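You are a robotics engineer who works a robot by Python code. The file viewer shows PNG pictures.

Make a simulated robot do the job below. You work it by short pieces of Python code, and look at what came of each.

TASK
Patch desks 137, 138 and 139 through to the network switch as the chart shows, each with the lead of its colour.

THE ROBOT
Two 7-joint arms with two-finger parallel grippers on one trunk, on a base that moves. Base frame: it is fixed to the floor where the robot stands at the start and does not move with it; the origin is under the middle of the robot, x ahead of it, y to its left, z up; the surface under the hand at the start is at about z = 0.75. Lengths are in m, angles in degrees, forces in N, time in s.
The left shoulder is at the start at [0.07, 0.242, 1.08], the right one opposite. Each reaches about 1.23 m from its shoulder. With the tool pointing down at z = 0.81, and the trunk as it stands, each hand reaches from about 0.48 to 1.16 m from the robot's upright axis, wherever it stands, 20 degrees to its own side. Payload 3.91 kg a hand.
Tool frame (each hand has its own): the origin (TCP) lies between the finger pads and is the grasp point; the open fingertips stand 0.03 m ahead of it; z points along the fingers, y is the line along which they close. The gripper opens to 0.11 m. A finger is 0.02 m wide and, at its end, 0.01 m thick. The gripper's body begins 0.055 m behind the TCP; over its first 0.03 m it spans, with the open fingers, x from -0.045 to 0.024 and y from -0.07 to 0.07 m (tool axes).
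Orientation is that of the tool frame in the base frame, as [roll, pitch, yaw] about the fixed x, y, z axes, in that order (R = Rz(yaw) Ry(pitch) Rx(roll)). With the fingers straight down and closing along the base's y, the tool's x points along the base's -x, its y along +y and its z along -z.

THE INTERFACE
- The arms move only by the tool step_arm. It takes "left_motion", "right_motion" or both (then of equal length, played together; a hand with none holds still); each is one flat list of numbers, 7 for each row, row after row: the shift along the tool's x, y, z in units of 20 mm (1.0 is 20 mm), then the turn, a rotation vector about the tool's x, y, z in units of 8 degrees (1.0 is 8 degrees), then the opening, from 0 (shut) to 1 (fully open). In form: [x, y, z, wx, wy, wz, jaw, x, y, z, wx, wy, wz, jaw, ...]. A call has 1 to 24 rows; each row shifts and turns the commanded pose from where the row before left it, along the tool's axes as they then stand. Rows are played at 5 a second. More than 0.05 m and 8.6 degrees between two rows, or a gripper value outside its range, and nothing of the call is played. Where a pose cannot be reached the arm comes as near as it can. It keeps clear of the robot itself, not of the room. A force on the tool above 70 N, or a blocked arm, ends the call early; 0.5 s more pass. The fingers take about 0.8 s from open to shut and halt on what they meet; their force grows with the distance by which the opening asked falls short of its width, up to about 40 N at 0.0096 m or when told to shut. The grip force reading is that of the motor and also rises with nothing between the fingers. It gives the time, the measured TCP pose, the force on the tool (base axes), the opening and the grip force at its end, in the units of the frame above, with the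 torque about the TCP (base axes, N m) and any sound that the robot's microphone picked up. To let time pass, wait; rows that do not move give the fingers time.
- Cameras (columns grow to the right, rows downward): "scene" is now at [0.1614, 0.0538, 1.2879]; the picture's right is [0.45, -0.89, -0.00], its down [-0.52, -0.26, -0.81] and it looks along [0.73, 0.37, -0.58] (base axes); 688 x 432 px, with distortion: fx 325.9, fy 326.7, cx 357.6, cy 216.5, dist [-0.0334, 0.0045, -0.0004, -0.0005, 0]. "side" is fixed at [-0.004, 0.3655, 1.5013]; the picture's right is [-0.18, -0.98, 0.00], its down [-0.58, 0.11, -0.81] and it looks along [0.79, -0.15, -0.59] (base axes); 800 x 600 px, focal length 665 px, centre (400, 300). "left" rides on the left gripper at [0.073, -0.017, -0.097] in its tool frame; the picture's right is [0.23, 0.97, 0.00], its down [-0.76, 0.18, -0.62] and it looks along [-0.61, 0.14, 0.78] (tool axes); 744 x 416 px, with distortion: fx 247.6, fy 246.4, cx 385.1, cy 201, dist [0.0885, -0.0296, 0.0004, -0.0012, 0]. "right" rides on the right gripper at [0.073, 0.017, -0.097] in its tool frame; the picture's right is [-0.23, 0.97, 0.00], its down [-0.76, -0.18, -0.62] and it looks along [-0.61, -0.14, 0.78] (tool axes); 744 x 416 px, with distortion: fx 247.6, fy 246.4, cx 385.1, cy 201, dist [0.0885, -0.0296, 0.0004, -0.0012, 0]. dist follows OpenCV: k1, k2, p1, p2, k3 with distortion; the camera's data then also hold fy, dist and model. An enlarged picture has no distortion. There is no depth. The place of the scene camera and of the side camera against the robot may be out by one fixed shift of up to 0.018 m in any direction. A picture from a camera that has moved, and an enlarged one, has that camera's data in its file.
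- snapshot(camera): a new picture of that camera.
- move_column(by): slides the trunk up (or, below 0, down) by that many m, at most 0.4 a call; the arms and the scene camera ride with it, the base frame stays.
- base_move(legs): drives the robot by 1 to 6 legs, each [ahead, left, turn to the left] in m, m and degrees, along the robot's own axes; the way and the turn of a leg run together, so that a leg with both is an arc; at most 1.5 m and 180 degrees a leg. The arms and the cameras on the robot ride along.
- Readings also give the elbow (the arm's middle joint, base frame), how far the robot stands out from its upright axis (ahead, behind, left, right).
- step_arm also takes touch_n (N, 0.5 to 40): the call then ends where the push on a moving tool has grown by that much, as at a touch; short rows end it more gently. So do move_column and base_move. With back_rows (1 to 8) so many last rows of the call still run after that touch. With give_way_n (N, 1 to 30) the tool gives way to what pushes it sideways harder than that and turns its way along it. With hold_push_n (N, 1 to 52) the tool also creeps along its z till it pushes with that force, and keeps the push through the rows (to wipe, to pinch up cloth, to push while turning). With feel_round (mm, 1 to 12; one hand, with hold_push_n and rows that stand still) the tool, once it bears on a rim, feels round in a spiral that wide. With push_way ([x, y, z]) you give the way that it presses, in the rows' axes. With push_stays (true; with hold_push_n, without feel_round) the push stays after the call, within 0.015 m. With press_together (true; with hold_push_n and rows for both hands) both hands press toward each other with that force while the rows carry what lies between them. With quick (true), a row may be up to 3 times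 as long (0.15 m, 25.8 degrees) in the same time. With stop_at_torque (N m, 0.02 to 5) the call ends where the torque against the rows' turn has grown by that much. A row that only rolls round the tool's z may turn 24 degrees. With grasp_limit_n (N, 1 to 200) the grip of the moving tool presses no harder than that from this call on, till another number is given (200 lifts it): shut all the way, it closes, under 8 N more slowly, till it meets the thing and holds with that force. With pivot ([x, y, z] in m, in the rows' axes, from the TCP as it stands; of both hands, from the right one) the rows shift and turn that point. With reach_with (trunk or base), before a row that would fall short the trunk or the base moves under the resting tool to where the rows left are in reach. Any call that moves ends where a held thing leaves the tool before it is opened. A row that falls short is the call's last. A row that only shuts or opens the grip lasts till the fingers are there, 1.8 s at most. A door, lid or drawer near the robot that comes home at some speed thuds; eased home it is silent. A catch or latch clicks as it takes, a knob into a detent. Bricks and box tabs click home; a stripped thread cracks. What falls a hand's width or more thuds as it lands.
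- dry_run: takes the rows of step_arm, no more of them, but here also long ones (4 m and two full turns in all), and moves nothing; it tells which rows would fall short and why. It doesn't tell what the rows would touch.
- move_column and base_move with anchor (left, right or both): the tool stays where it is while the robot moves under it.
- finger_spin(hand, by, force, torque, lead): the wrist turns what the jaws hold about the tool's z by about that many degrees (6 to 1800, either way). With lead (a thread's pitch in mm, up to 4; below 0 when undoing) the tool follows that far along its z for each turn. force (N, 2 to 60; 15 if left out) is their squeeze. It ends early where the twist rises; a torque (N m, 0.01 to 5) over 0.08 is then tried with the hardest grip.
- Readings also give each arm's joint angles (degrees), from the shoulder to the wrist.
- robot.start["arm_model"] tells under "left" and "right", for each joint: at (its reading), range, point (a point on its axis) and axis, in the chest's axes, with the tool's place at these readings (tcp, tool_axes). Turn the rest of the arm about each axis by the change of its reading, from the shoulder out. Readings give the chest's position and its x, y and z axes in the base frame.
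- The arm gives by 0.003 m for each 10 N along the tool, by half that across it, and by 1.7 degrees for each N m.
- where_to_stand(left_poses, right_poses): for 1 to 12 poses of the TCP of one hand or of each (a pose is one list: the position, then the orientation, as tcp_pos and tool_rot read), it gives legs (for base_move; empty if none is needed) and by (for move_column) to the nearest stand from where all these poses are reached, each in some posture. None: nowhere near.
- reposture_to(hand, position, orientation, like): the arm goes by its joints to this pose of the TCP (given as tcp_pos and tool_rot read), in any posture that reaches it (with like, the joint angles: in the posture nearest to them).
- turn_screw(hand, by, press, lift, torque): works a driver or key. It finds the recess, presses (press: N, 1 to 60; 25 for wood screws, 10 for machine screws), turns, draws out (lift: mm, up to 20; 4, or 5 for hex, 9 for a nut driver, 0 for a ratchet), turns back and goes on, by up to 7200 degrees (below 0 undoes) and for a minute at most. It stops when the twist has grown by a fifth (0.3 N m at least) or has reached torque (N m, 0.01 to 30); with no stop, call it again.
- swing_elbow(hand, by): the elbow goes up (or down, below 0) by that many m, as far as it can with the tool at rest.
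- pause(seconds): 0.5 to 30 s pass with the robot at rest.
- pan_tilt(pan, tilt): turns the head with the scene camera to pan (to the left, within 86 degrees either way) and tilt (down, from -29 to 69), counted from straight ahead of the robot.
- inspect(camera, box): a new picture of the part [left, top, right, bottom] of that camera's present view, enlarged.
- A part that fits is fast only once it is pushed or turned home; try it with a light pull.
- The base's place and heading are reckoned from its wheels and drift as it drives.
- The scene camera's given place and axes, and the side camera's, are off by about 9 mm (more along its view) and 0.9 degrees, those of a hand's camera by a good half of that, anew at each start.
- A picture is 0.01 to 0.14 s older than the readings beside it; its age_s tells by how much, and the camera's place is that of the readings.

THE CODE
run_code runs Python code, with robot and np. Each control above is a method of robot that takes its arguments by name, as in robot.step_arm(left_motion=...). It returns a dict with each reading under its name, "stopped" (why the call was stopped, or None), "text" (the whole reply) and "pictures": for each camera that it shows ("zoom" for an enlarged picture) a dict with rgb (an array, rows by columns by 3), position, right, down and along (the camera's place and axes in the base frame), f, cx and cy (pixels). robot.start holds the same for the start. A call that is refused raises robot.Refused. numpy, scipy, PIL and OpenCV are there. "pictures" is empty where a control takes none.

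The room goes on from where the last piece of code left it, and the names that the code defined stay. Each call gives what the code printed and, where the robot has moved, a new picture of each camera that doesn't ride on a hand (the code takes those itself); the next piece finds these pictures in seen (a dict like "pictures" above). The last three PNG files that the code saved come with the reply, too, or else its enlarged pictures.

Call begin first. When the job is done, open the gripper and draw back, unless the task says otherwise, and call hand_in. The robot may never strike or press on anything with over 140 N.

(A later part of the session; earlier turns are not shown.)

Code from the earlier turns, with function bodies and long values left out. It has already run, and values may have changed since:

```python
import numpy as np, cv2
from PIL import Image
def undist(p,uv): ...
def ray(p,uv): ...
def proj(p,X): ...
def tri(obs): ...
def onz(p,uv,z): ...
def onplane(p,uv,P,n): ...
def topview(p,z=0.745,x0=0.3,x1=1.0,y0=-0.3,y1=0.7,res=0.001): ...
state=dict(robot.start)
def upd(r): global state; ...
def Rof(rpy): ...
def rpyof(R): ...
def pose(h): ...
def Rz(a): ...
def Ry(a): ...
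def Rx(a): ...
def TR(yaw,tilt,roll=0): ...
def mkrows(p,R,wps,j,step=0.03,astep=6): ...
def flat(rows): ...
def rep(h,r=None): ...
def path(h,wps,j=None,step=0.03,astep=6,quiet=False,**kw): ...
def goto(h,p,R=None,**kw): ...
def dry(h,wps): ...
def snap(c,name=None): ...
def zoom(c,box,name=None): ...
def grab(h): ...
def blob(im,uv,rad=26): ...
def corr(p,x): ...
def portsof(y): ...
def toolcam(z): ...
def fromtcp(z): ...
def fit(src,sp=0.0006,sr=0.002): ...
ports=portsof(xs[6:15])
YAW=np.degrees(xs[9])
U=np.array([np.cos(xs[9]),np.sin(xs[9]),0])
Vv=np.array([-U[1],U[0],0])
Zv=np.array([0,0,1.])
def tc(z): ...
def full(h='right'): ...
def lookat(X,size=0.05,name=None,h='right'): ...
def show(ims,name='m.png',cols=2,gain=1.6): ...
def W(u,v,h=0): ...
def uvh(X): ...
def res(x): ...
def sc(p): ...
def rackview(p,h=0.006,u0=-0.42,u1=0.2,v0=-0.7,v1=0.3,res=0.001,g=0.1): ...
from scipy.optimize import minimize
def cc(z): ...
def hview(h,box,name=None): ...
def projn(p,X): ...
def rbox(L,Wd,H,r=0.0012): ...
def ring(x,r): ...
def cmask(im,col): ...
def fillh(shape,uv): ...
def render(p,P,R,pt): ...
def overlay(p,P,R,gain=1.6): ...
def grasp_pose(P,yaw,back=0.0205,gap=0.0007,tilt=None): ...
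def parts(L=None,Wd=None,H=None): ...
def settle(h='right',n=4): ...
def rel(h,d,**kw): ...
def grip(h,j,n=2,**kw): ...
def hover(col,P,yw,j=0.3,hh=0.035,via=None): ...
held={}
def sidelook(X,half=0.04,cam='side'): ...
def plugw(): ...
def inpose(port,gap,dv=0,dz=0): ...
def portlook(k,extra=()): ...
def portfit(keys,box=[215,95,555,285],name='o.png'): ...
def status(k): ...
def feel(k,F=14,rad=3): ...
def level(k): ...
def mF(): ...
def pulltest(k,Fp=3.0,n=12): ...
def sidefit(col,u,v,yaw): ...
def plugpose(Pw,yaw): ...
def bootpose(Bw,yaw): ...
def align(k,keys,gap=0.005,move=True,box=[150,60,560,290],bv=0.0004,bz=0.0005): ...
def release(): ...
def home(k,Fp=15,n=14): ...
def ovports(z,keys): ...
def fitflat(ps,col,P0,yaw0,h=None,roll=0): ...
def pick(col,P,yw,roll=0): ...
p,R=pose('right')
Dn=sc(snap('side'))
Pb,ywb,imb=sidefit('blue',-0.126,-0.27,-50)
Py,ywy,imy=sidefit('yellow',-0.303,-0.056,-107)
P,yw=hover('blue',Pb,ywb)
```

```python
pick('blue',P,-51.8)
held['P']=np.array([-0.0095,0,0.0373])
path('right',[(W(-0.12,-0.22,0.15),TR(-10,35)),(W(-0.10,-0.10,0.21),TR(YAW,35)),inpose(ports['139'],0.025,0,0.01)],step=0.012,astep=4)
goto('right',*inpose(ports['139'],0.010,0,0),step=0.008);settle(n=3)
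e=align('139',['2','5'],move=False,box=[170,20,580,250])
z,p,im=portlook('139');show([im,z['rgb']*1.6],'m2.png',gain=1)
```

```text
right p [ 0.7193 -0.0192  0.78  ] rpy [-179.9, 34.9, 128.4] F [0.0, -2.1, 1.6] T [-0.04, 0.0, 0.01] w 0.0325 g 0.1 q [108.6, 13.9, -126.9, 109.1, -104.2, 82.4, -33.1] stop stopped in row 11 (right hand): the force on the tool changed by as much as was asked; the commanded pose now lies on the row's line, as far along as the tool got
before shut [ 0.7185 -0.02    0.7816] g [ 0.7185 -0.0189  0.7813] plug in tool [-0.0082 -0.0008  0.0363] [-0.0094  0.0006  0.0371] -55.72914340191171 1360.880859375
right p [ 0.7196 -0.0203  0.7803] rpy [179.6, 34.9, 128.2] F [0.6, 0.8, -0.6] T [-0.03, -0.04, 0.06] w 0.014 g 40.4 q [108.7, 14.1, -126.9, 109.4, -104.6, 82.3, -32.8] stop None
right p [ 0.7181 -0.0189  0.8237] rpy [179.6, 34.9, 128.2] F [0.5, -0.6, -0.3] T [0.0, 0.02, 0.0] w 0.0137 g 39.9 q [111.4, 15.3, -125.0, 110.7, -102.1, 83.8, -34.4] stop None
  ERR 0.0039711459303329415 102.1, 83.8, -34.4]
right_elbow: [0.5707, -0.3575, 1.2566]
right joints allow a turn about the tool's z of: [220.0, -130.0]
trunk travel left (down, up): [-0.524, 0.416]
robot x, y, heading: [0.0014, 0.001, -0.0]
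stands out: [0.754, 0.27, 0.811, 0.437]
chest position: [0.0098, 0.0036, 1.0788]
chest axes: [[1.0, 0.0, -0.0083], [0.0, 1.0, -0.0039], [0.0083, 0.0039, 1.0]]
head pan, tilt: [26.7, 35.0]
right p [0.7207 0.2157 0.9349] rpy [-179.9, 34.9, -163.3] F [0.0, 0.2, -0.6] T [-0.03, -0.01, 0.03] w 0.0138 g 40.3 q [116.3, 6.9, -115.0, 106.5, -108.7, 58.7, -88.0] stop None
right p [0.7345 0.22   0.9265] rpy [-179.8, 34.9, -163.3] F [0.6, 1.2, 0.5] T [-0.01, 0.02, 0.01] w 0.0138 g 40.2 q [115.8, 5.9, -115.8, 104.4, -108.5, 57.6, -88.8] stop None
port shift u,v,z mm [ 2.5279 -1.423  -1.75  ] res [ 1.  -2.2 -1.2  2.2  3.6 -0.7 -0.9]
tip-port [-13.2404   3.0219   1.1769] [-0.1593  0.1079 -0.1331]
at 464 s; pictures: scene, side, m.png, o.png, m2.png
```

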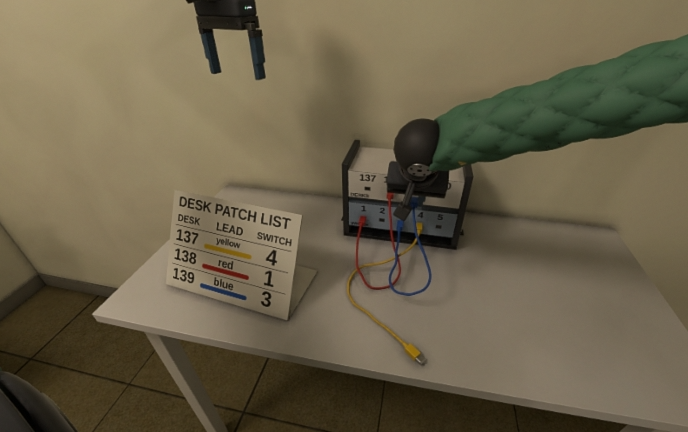

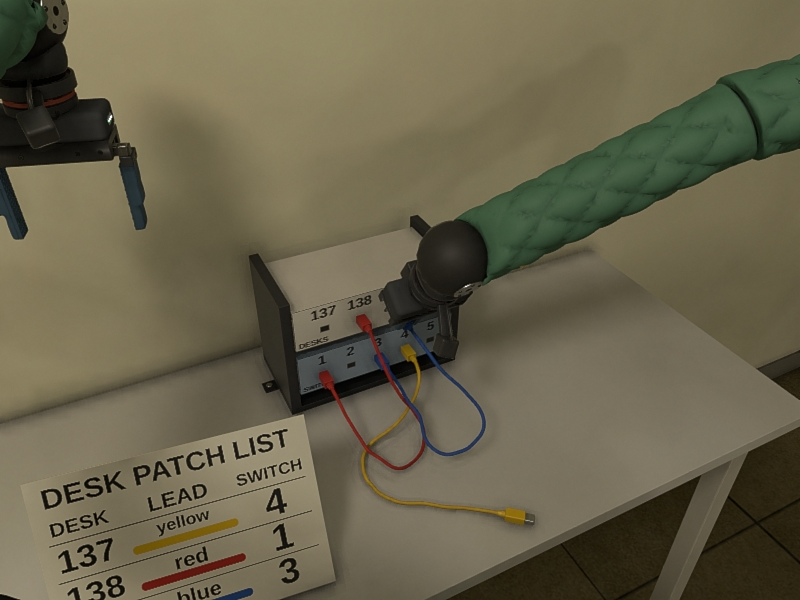

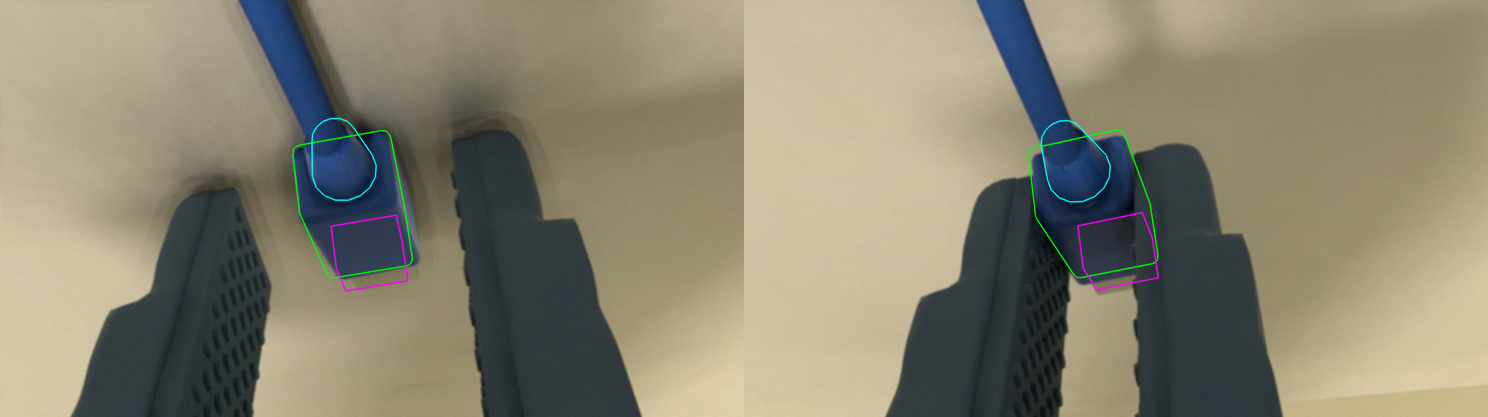

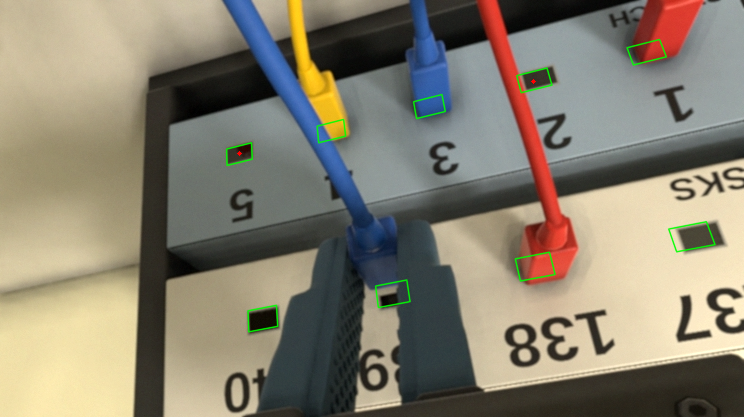

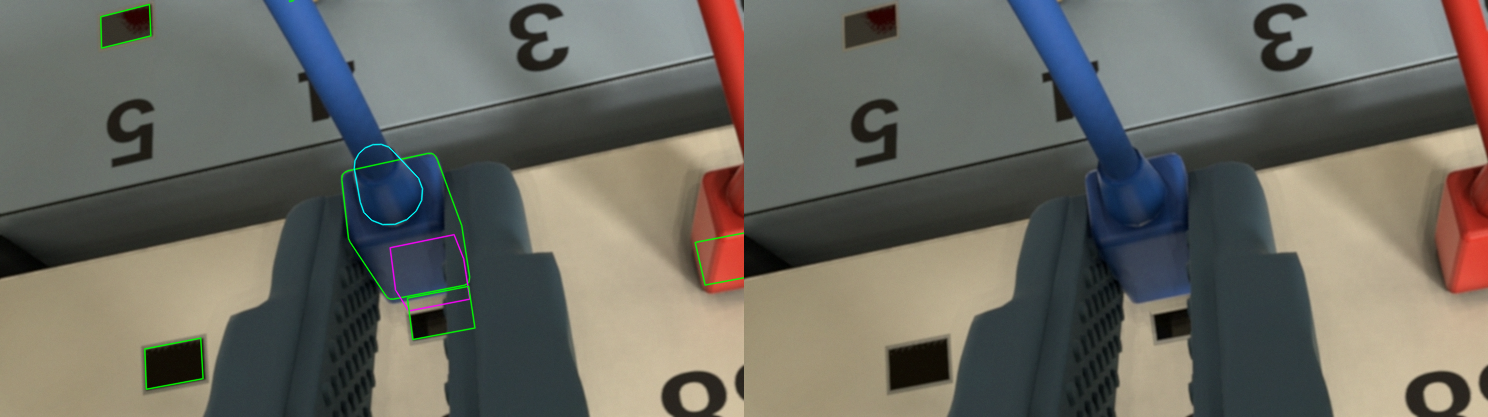

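```python
bx=[190,40,600,270]
align('139',['140','137'],box=bx,gap=0.006,bv=0.0004,bz=0.0008);settle(n=2)
e=align('139',['140','137'],move=False,box=bx)
if abs(e[1]-0.0004)<0.0012 and abs(e[2]-0.0008)<0.0012:
    rel('right',Vv*(0.0004-e[1])+Zv*(0.0008-e[2]),quiet=True)
    r=rel('right',U*0.019,step=0.0008,touch_n=9,quiet=True);status('139');print(state['right_tool_rot'])
z,p,im=portlook('139');show([im,z['rgb']*1.6],gain=1)
```

```text
port shift u,v,z mm [-0.1428  0.1819  0.2221] res [-0.  -0.4  0.   0.3 -0.2  0.1  0.1]
tip-port [-10.5697   1.417   -0.7952] [-0.1593  0.1079 -0.1331]
port shift u,v,z mm [0.8432 0.1824 0.5366] res [-0.5 -0.6  0.3  0.4  1.2  0.1  0.3]
tip-port [-5.854   0.1664  1.2626] [-0.1566  0.0934 -0.1031]
tip-port mm [ 7.8  0.5 -1.2] F uvz [-2.5 -1.8  0.7] T [0.0, -0.03, -0.05] w 0.0137 | stopped in row 23 (right hand): the force on the tool changed by as much as was asked; the commanded pose now lies on the row's line, as far along as the tool got []
[-179.8, 34.9, -163.4]
at 472 s; pictures: scene, side, o.png, m.png
```

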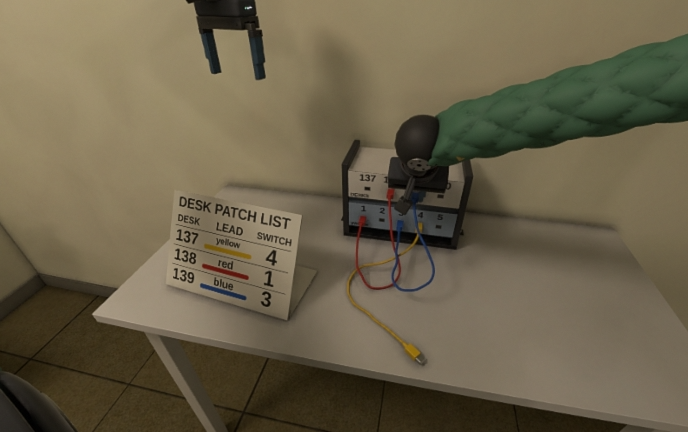

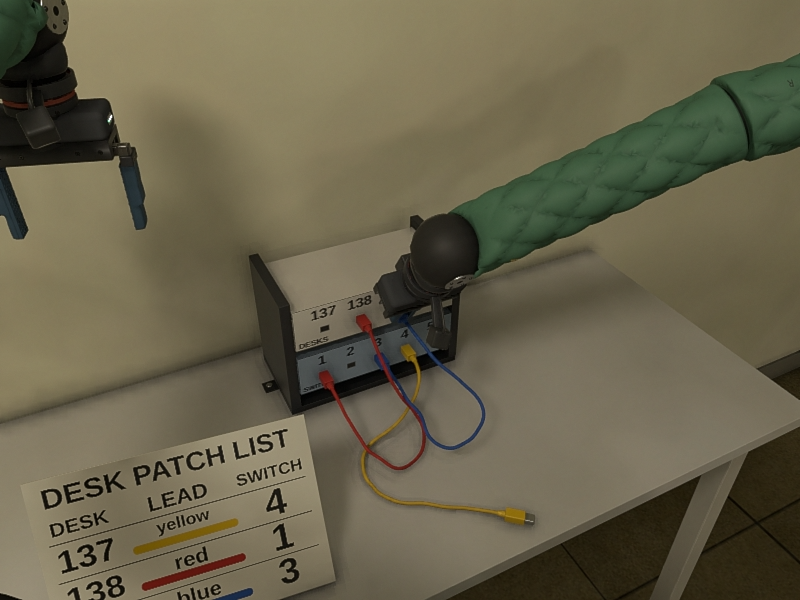

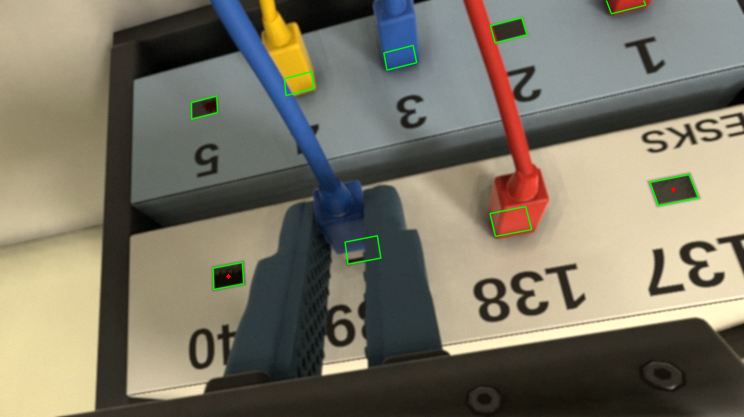

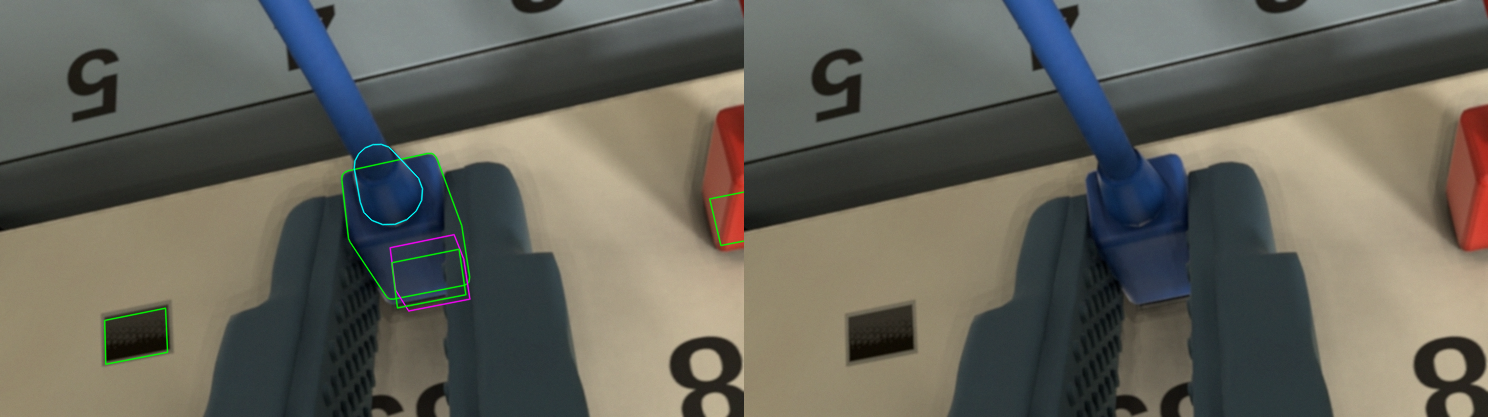

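```python
home('139',Fp=14.5)
z,p,im=portlook('139');show([im,z['rgb']*1.6],gain=1)
rel('right',-U*0.003,step=0.001,quiet=True)
pulltest('139')
```

```text
push [ 7.9  0.5 -1.3] [-4.2 -2.   2.1] [-179.7, 34.8, -163.4] []
push [ 7.9  0.4 -1.3] [-4.6 -0.6  1.7] [-179.7, 34.8, -163.4] []
push [ 8.   0.5 -1.3] [-7.4 -0.7  1.7] [-179.8, 34.7, -163.3] []
push [9.1 0.3 0.7] [-11.2  -1.8   2.5] [-179.8, 34.4, -163.5] []
push [ 9.9  0.8 -0.7] [-9.7 -4.2  1.9] [-179.6, 34.5, -163.3] []
push [11.8  1.1 -0.7] [-9.9 -1.9  2.2] [-179.7, 34.6, -163.2] ['heard: snap']
push [11.8  0.9  1.4] [-9.3 -1.4  2. ] [-179.8, 34.6, -163.2] []
push [12.   0.8  1.4] [-14.1  -2.1   2.8] [-179.7, 34.4, -163.2] []
push [12.   0.8  1.4] [-14.   -2.6   2.5] [-179.7, 34.4, -163.2] []
push [12.1  0.9  1.4] [-16.7  -3.5   2.2] [-179.6, 34.3, -163.0] []
0 [12.2  0.9  1.5] [-8.1 -0.5 -0. ] []
1 [12.   0.9  1.5] [-5.1 -0.1  1.9] []
2 [11.9  0.8  1.4] [-1.7 -1.   1.9] []
3 [12.1  0.8  1.5] [-1.9  0.1  2. ] []
4 [12.1  0.8  1.5] [-1.4  1.6  1.8] []
5 [12.   0.8  1.5] [1.4 2.8 1.9] []
6 [12.1  0.7  1.5] [2.8 1.  2.4] []
7 [12.   0.8  1.5] [5.6 0.3 2.4] []
at 492 s; pictures: scene, side, m.png
```

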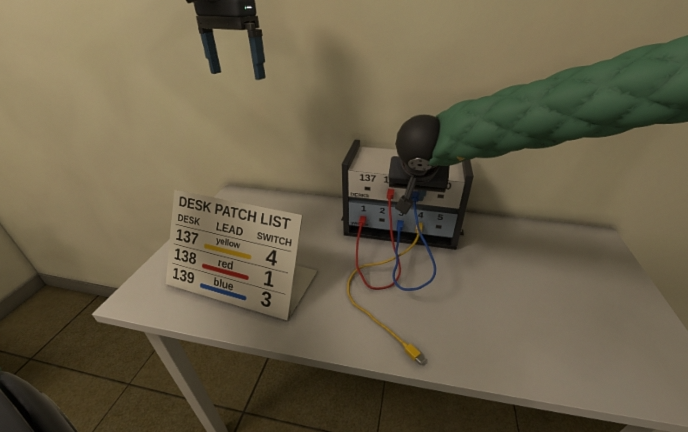

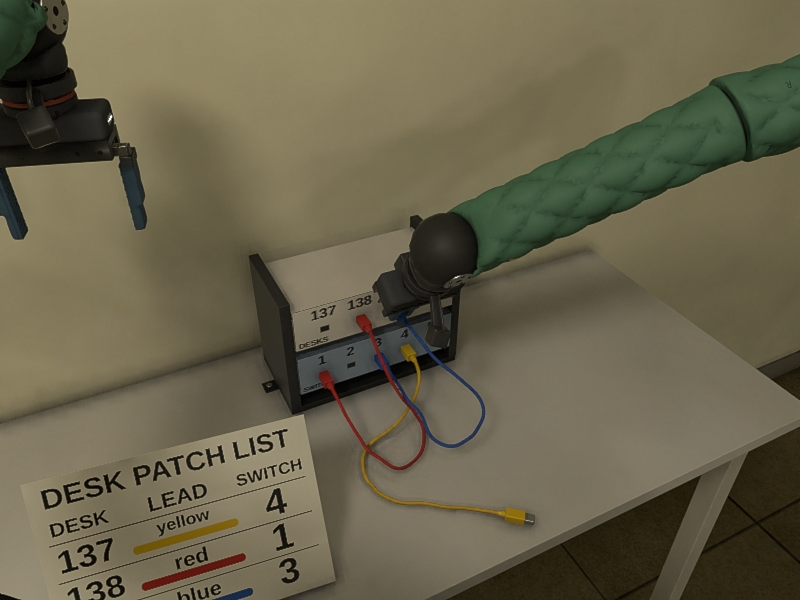

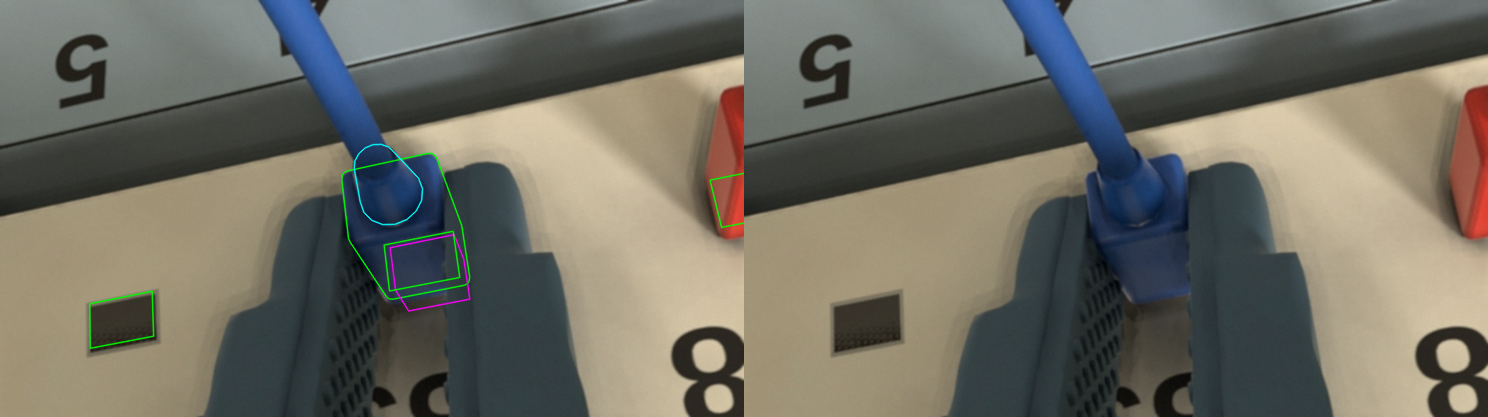

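```python
release()
goto('right',W(-0.28,-0.08,0.26),TR(-110,35),step=0.02,astep=5)
P,yw=hover('yellow',Py,ywy)
```

```text
[ 2.8256 -0.0132  2.29  ]
right p [0.7542 0.2268 0.9263] rpy [-179.7, 35.1, -163.1] F [-0.3, 0.4, 1.0] T [0.04, -0.01, 0.0] w 0.0284 g 0.0 q [114.8, 5.5, -115.6, 101.6, -108.3, 57.1, -91.1] stop None
right p [0.7073 0.213  1.0533] rpy [-179.7, 35.1, -163.1] F [-0.4, -0.8, -0.3] T [0.01, 0.01, 0.04] w 0.0284 g 0.1 q [123.0, 9.4, -109.1, 106.3, -98.6, 62.4, -94.9] stop None
right p [0.5303 0.1057 1.0085] rpy [-179.8, 34.9, 70.3] F [0.8, -0.6, 0.0] T [-0.02, -0.01, 0.01] w 0.0284 g 0.1 q [130.6, 1.8, -118.6, 108.7, -44.9, 91.3, 12.7] stop None
right p [0.5065 0.1374 0.8176] rpy [-179.8667   35.2      66.2   ] F [ 0.6    -0.0333 -0.    ] T [0.0, -0.01, -0.04] w 0.0328 g 0.1 q [118.4, -7.6, -126.8, 107.3, -50.6, 77.7, 21.7] stop None
fit [0.4928 0.1116 0.7565] -114.24671174007516 334.656005859375 shift [-1.7332  1.7177  0.    ]
at 508 s; pictures: scene, side, o.png
```

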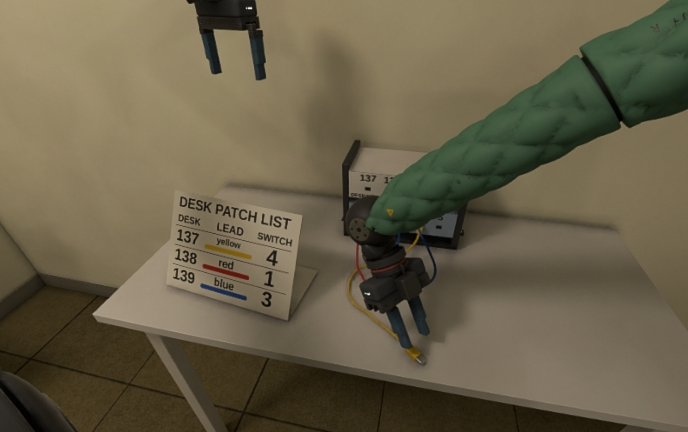

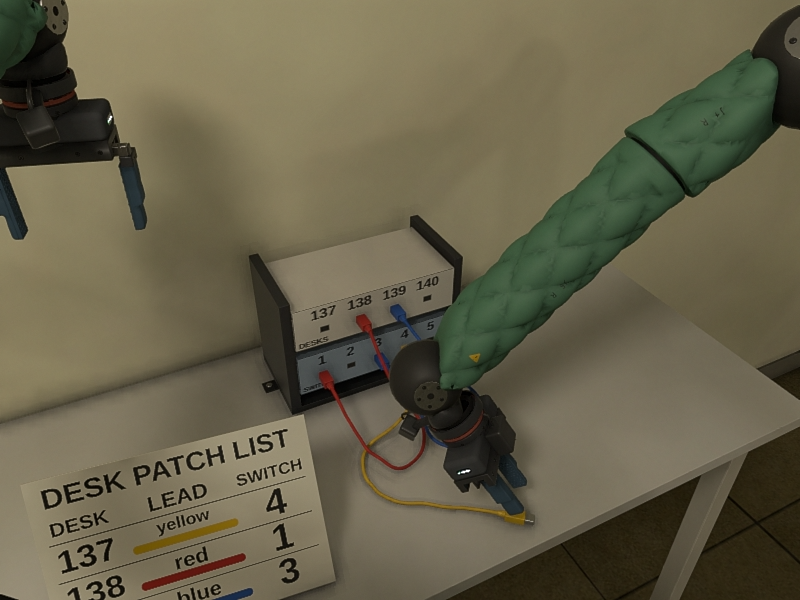

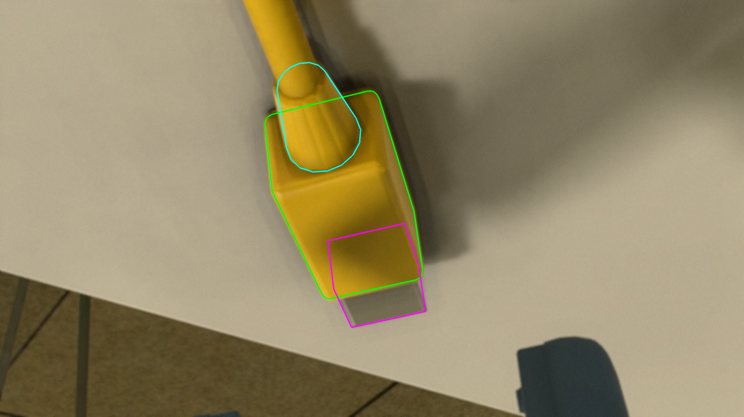

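```python
pick('yellow',P,-113.9)
path('right',[(W(-0.26,-0.02,0.15),TR(-95,35)),(W(-0.20,0.03,0.22),TR(-30,35))],step=0.008,astep=4,touch_n=4)
```

```text
right p [0.5055 0.1378 0.7808] rpy [179.9, 35.0, 66.1] F [-0.5, -1.5, 1.9] T [-0.03, 0.02, 0.01] w 0.0325 g 0.1 q [113.4, -7.4, -126.5, 106.4, -55.1, 78.3, 24.7] stop stopped in row 13 (right hand): the force on the tool changed by as much as was asked; the commanded pose now lies on the row's line, as far along as the tool got
before shut [0.5058 0.1395 0.7824] g [0.5049 0.1389 0.7813] plug in tool [-0.0096 -0.0002  0.0384] [-0.0102 -0.0007  0.0389] -114.7523101092327 348.7753601074219
right p [0.5056 0.1411 0.7825] rpy [180.0, 35.2, 66.1] F [-0.6, 0.2, -1.4] T [-0.02, -0.04, 0.02] w 0.0136 g 39.9 q [113.4, -7.3, -126.4, 106.2, -54.9, 78.7, 24.5] stop None
right p [0.5061 0.1378 0.8223] rpy [180.0, 35.1, 66.3] F [-0.2, 0.6, 0.1] T [-0.02, 0.01, -0.02] w 0.0136 g 39.8 q [116.0, -5.8, -124.0, 107.4, -53.1, 80.9, 24.2] stop None
  ERR 0.0033436506994600854 , -53.1, 80.9, 24.2]
right_elbow: [0.5613, -0.1582, 1.2959]
right joints allow a turn about the tool's z of: [80.0, -210.0]
trunk travel left (down, up): [-0.525, 0.415]
robot x, y, heading: [0.0014, 0.001, -0.0]
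stands out: [0.705, 0.27, 0.813, 0.312]
chest position: [0.0082, 0.0057, 1.0799]
chest axes: [[1.0, 0.0, -0.0079], [0.0, 1.0, -0.0054], [0.0079, 0.0054, 1.0]]
head pan, tilt: [26.7, 35.0]
right p [0.5748 0.2349 0.9709] rpy [-179.9, 35.1, 149.6] F [0.0, 0.6, -0.3] T [0.01, 0.0, -0.02] w 0.0136 g 40.0 q [125.2, -6.1, -111.3, 109.3, -86.7, 83.6, -40.6] stop None
at 529 s; pictures: scene, side, m.png
```

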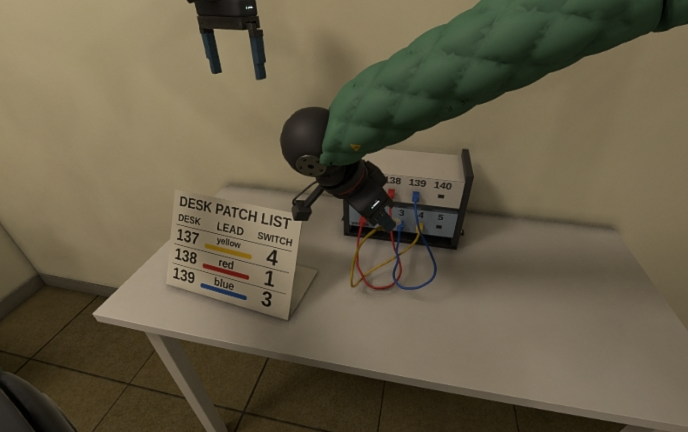

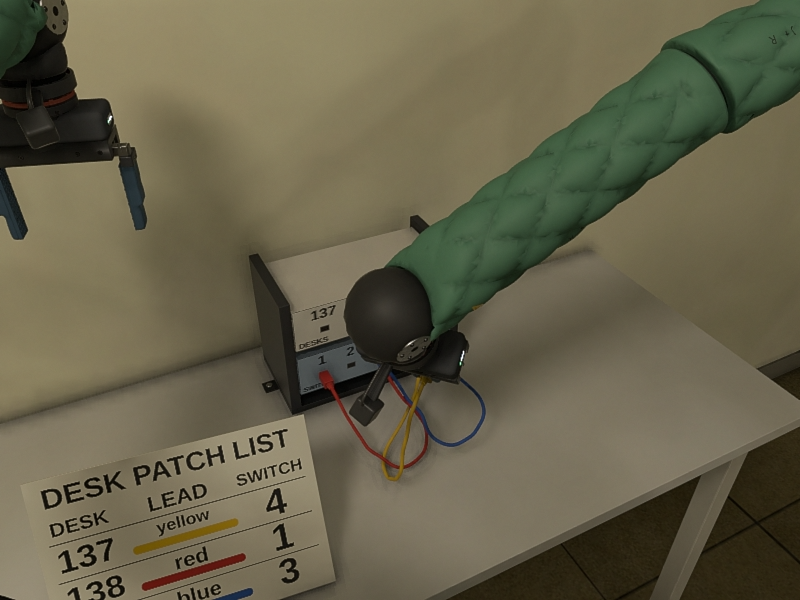

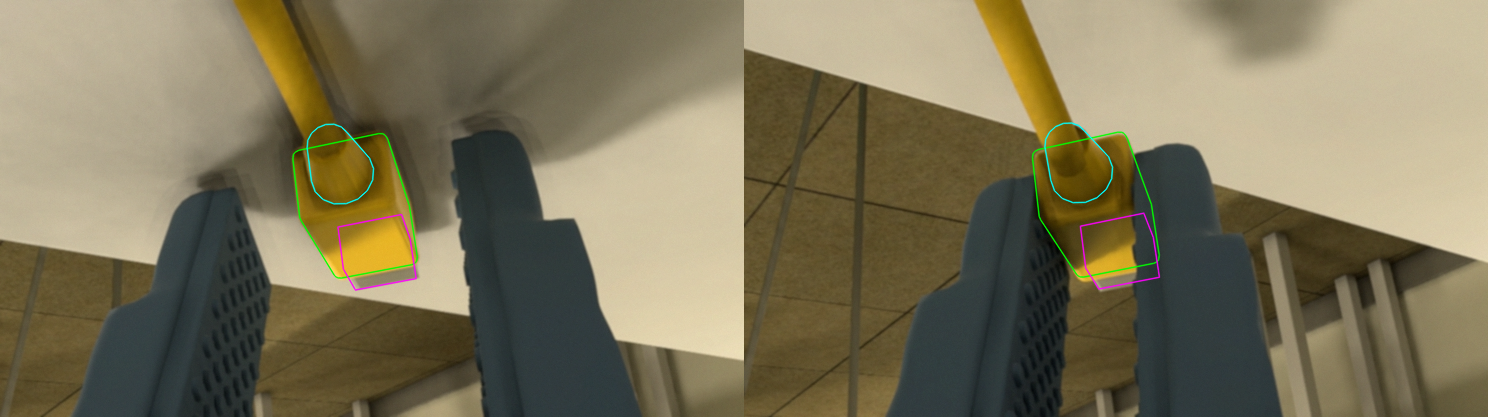

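```python
path('right',[(W(-0.12,0.07,0.22),TR(YAW,35)),inpose(ports['137'],0.025,0,0.005)],step=0.008,astep=4,touch_n=4)
goto('right',*inpose(ports['137'],0.010,0,0),step=0.008);settle(n=3)
bx=[150,20,560,250]
e=align('137',['140','2'],move=False,box=bx)
z,p,im=portlook('137');show([im,z['rgb']*1.6],'m2.png',gain=1)
```

```text
right p [0.6847 0.3225 0.9311] rpy [179.9, 35.3, -163.1] F [-0.5, 0.2, 0.9] T [-0.02, -0.01, 0.01] w 0.0136 g 40.7 q [117.0, -4.4, -113.6, 99.8, -105.8, 59.6, -84.1] stop None
right p [0.7008 0.3248 0.9278] rpy [-179.7, 34.7, -163.0] F [0.4, 0.4, -0.2] T [-0.01, 0.04, 0.0] w 0.0136 g 39.9 q [116.1, -4.6, -113.8, 97.6, -104.9, 59.1, -86.4] stop None
port shift u,v,z mm [ 0.3669 -0.4249  1.2656] res [ 0.6  0.9 -0.7 -1.1  0.5 -0.2  0.6]
tip-port [-10.1802   0.0397   0.1046] [-0.2241  0.2033  0.1561]
at 539 s; pictures: scene, side, o.png, m2.png
```

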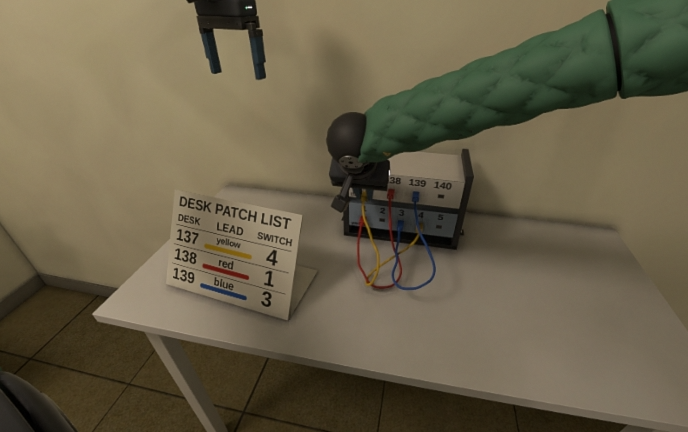

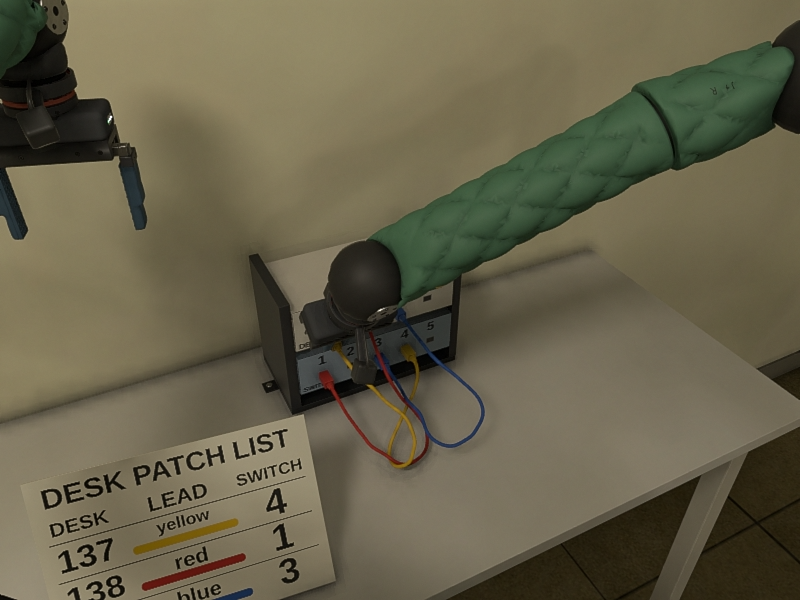

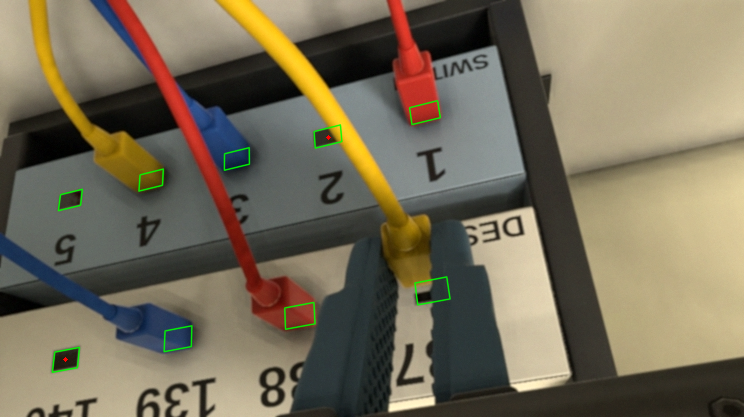

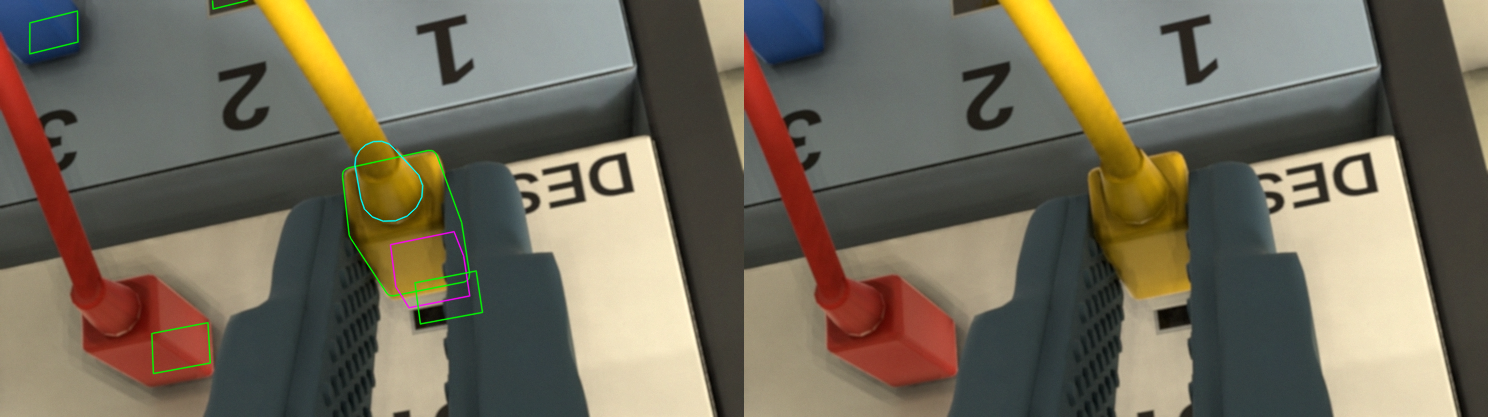

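```python
align('137',['140','5'],box=bx,gap=0.006,bv=0.0004,bz=0.0008);settle(n=2)
e=align('137',['140','5'],move=False,box=bx)
z,p,im0=portlook('137')
if abs(e[1]-0.0004)<0.0012 and abs(e[2]-0.0008)<0.0012:
    rel('right',Vv*(0.0004-e[1])*0.6+Zv*(0.0008-e[2])*0.6,quiet=True)
    r=rel('right',U*0.019,step=0.0008,touch_n=9,quiet=True);status('137');print(state['right_tool_rot'])
z,p,im=portlook('137');show([im0,z['rgb']*1.6],gain=1)
```

```text
port shift u,v,z mm [ 0.2569 -0.416   1.12  ] res [ 0.2  0.2 -0.3 -0.3  0.4 -0.2  0.6]
tip-port [-10.0703   0.0308   0.2502] [-0.2241  0.2033  0.1561]
port shift u,v,z mm [0.2415 0.3899 0.3119] res [-0.1  0.1  0.  -0.2  0.3  0.2  0.2]
tip-port [-5.716   0.2846  0.3765] [-0.16    0.3521  0.1905]
tip-port mm [ 6.4 -0.4  1. ] F uvz [ 1.9 -1.1 -2.2] T [-0.02, 0.0, 0.0] w 0.0136 | stopped in row 19 (right hand): the force on the tool changed by as much as was asked; the commanded pose now lies on the row's line, as far along as the tool got []
[-179.6, 34.6, -162.9]
at 546 s; pictures: scene, side, o.png, m.png
```

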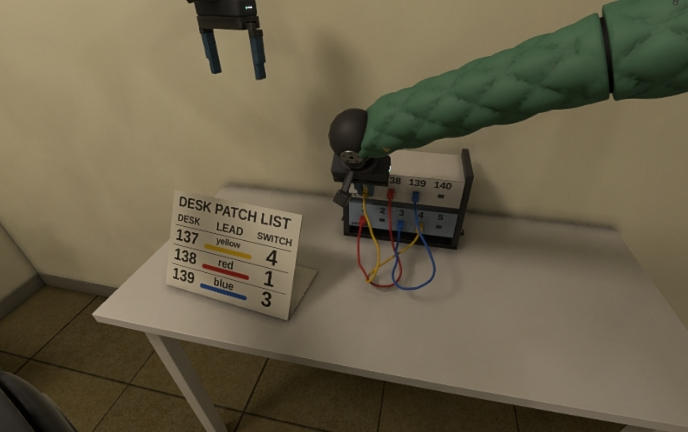

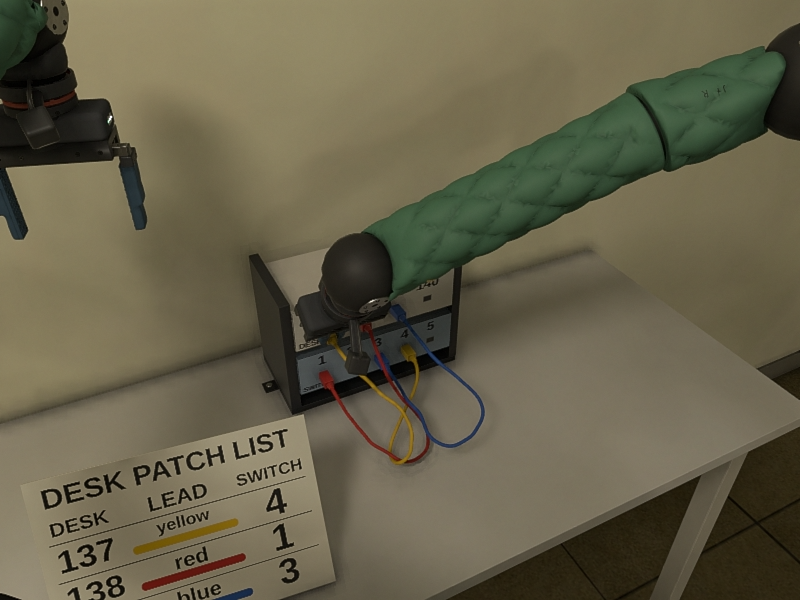

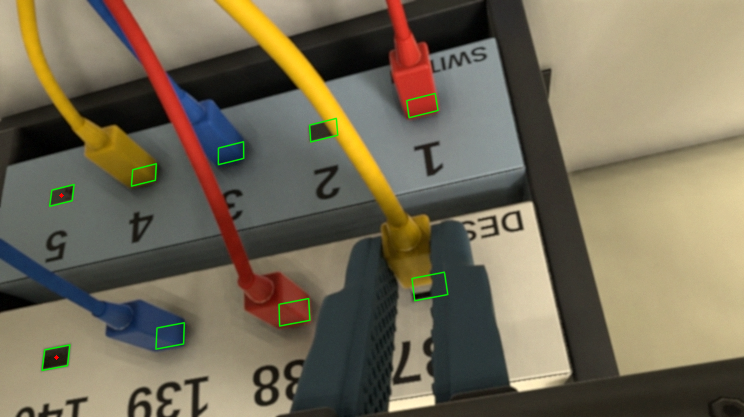

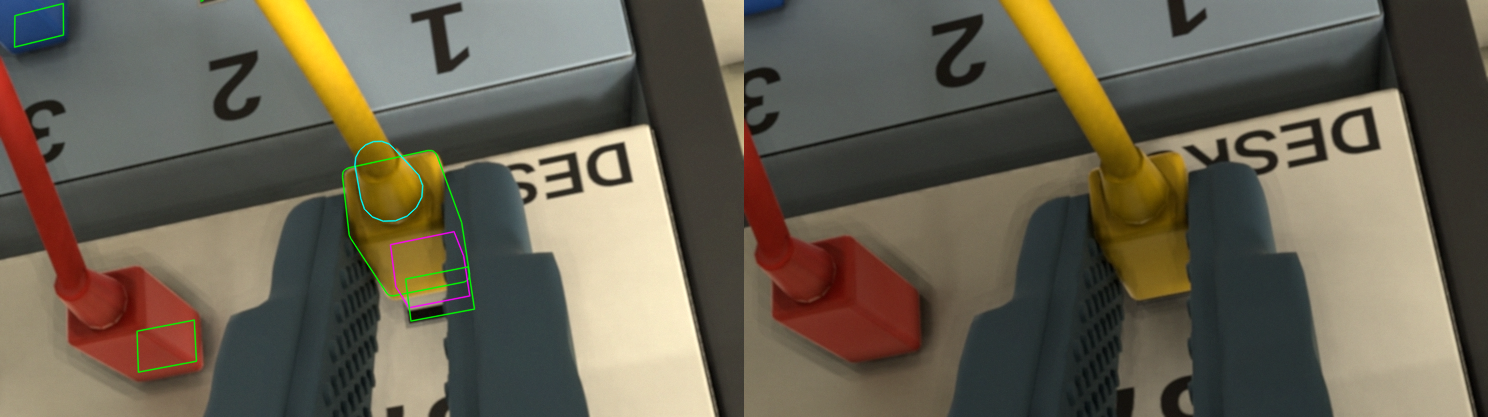

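```python
home('137',Fp=14.5,n=16)
rel('right',-U*0.003,step=0.001,quiet=True)
pulltest('137')
```

```text
push [ 6.3 -0.3  0.9] [ 1.5 -1.5 -1. ] [-179.8, 34.4, -163.0] []
push [ 6.3 -0.4  1. ] [-1.3 -2.5 -0.9] [-179.6, 34.4, -163.0] []
push [ 6.3 -0.4  1. ] [-7.2 -3.6 -0.5] [-179.5, 34.1, -163.2] []
push [ 6.4 -0.4  1. ] [-10.7  -4.   -0.7] [-179.5, 33.9, -163.1] []
push [ 6.2 -0.7  0.1] [-10.3  -3.1  -1. ] [-179.5, 34.0, -163.3] []
push [ 9.   0.3 -0.2] [-8.6 -1.3 -1.3] [-179.7, 34.2, -163.2] ['heard: snap']
push [ 9.4  0.3 -0.2] [-9.5 -2.6 -1.4] [-179.6, 34.2, -163.4] []
push [11.2  0.   0.3] [-10.5  -2.6  -0.9] [-179.7, 34.1, -163.2] []
push [11.2  0.   0.3] [-11.3  -3.   -0.7] [-179.7, 34.1, -163.2] []
push [11.4 -0.   0.3] [-16.8  -4.1  -3.4] [-179.5, 33.8, -163.2] []
0 [11.4  0.1  0.4] [-5.2 -3.7 -0.7] []
1 [11.5 -0.2  0.5] [-1.7 -2.7 -3.2] []
2 [11.3 -0.   0.3] [-1.6 -2.6 -1.2] []
3 [11.4 -0.1  0.4] [ 1.2 -1.9 -1. ] []
4 [11.4 -0.1  0.4] [ 5.3 -1.  -0.3] []
at 564 s; pictures: scene, side
```

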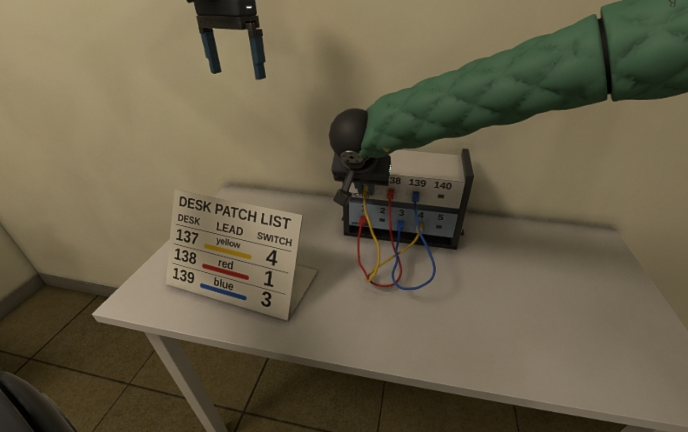

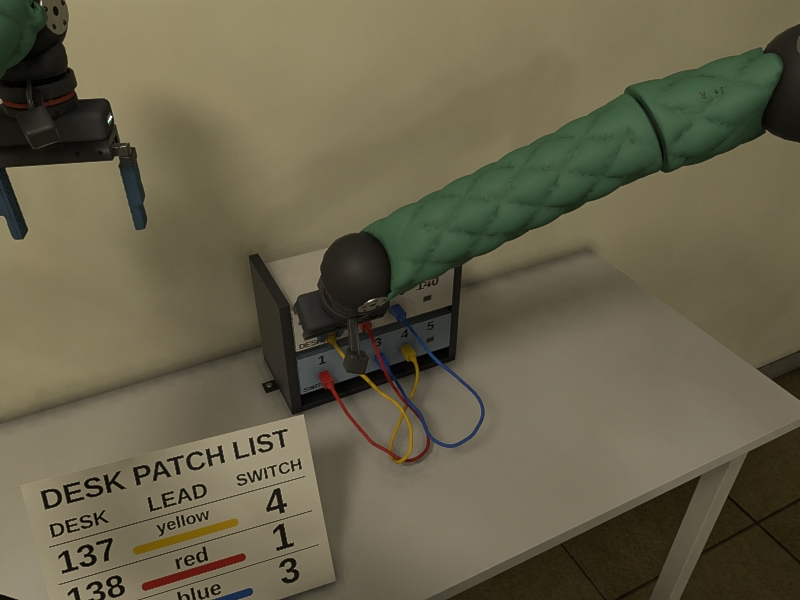

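```python
release()
goto('right',W(-0.16,-0.32,0.36),TR(10,20),j=1.0,step=0.02)
upd(robot.pause(seconds=5));print([l for l in state['text'].split('\n') if 'heard' in l])
z1=sidelook((ports['1']+ports['4'])/2-U*0.015,0.07);z2=sidelook(ports['138']-U*0.015,0.07)
show([ovports(z1,['1','3','4']),ovports(z2,['137','138','139'])],'m1.png',gain=1)
def depthfit(z,k,col):
    M=cmask(z['rgb'],col);pt=parts();R=Rz(YAW)
    m,ms=render(z,ports[k],R,pt);d=cv2.distanceTransform((m<0.5).astype('u1'),cv2.DIST_L2,3);w=(d<10)*(1-ms[2]*(1-m))
    c=lambda x:(((render(z,ports[k]+U*x[0]/1000+Vv*x[1]/1000,R,pt)[0]-M)**2)*w).sum()
    s=minimize(c,[0,0],method='Nelder-Mead',options=dict(initial_simplex=[[-1,0],[1,0],[0,1]]));return s.x.round(2),round(s.fun)
for z,k,col in[(z1,'1','red'),(z1,'3','blue'),(z1,'4','yellow'),(z2,'137','yellow'),(z2,'138','red'),(z2,'139','blue')]: print(k,col,depthfit(z,k,col))
c1=zoom('scene',[160,130,480,331]);Image.fromarray(np.clip(c1['rgb']*1.4,0,255).astype('u1')).save('m2.png')
```

```text
[-0.9546 -2.0313 -0.96  ]
right p [0.7213 0.3344 0.9291] rpy [179.8, 34.6, -163.5] F [0.7, -0.2, -0.4] T [0.02, 0.03, -0.01] w 0.0288 g 0.0 q [115.0, -5.2, -113.6, 94.3, -104.0, 58.9, -88.8] stop None
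right p [0.6758 0.3214 1.0558] rpy [179.8, 34.6, -163.5] F [0.7, 0.3, -0.6] T [0.02, 0.0, 0.03] w 0.0288 g 0.2 q [123.0, -1.4, -106.5, 98.6, -95.4, 64.3, -92.2] stop None
right p [ 0.7129 -0.0911  1.1101] rpy [179.9, 20.0, -170.1] F [0.0, -0.3, -0.7] T [0.01, -0.02, -0.02] w 0.1098 g 0.1 q [127.5, 39.1, -110.6, 114.9, -80.4, 72.7, -117.3] stop None
[]
1 red (array([-0.26, -0.13]), 139)
3 blue (array([-0.16,  0.2 ]), 2356)
4 yellow (array([-0.31,  0.42]), 186)
137 yellow (array([ 0.31, -0.26]), 97)
138 red (array([0.12, 0.1 ]), 80)
139 blue (array([-0.08,  0.45]), 147)
at 579 s; pictures: scene, side, m1.png, m2.png
```

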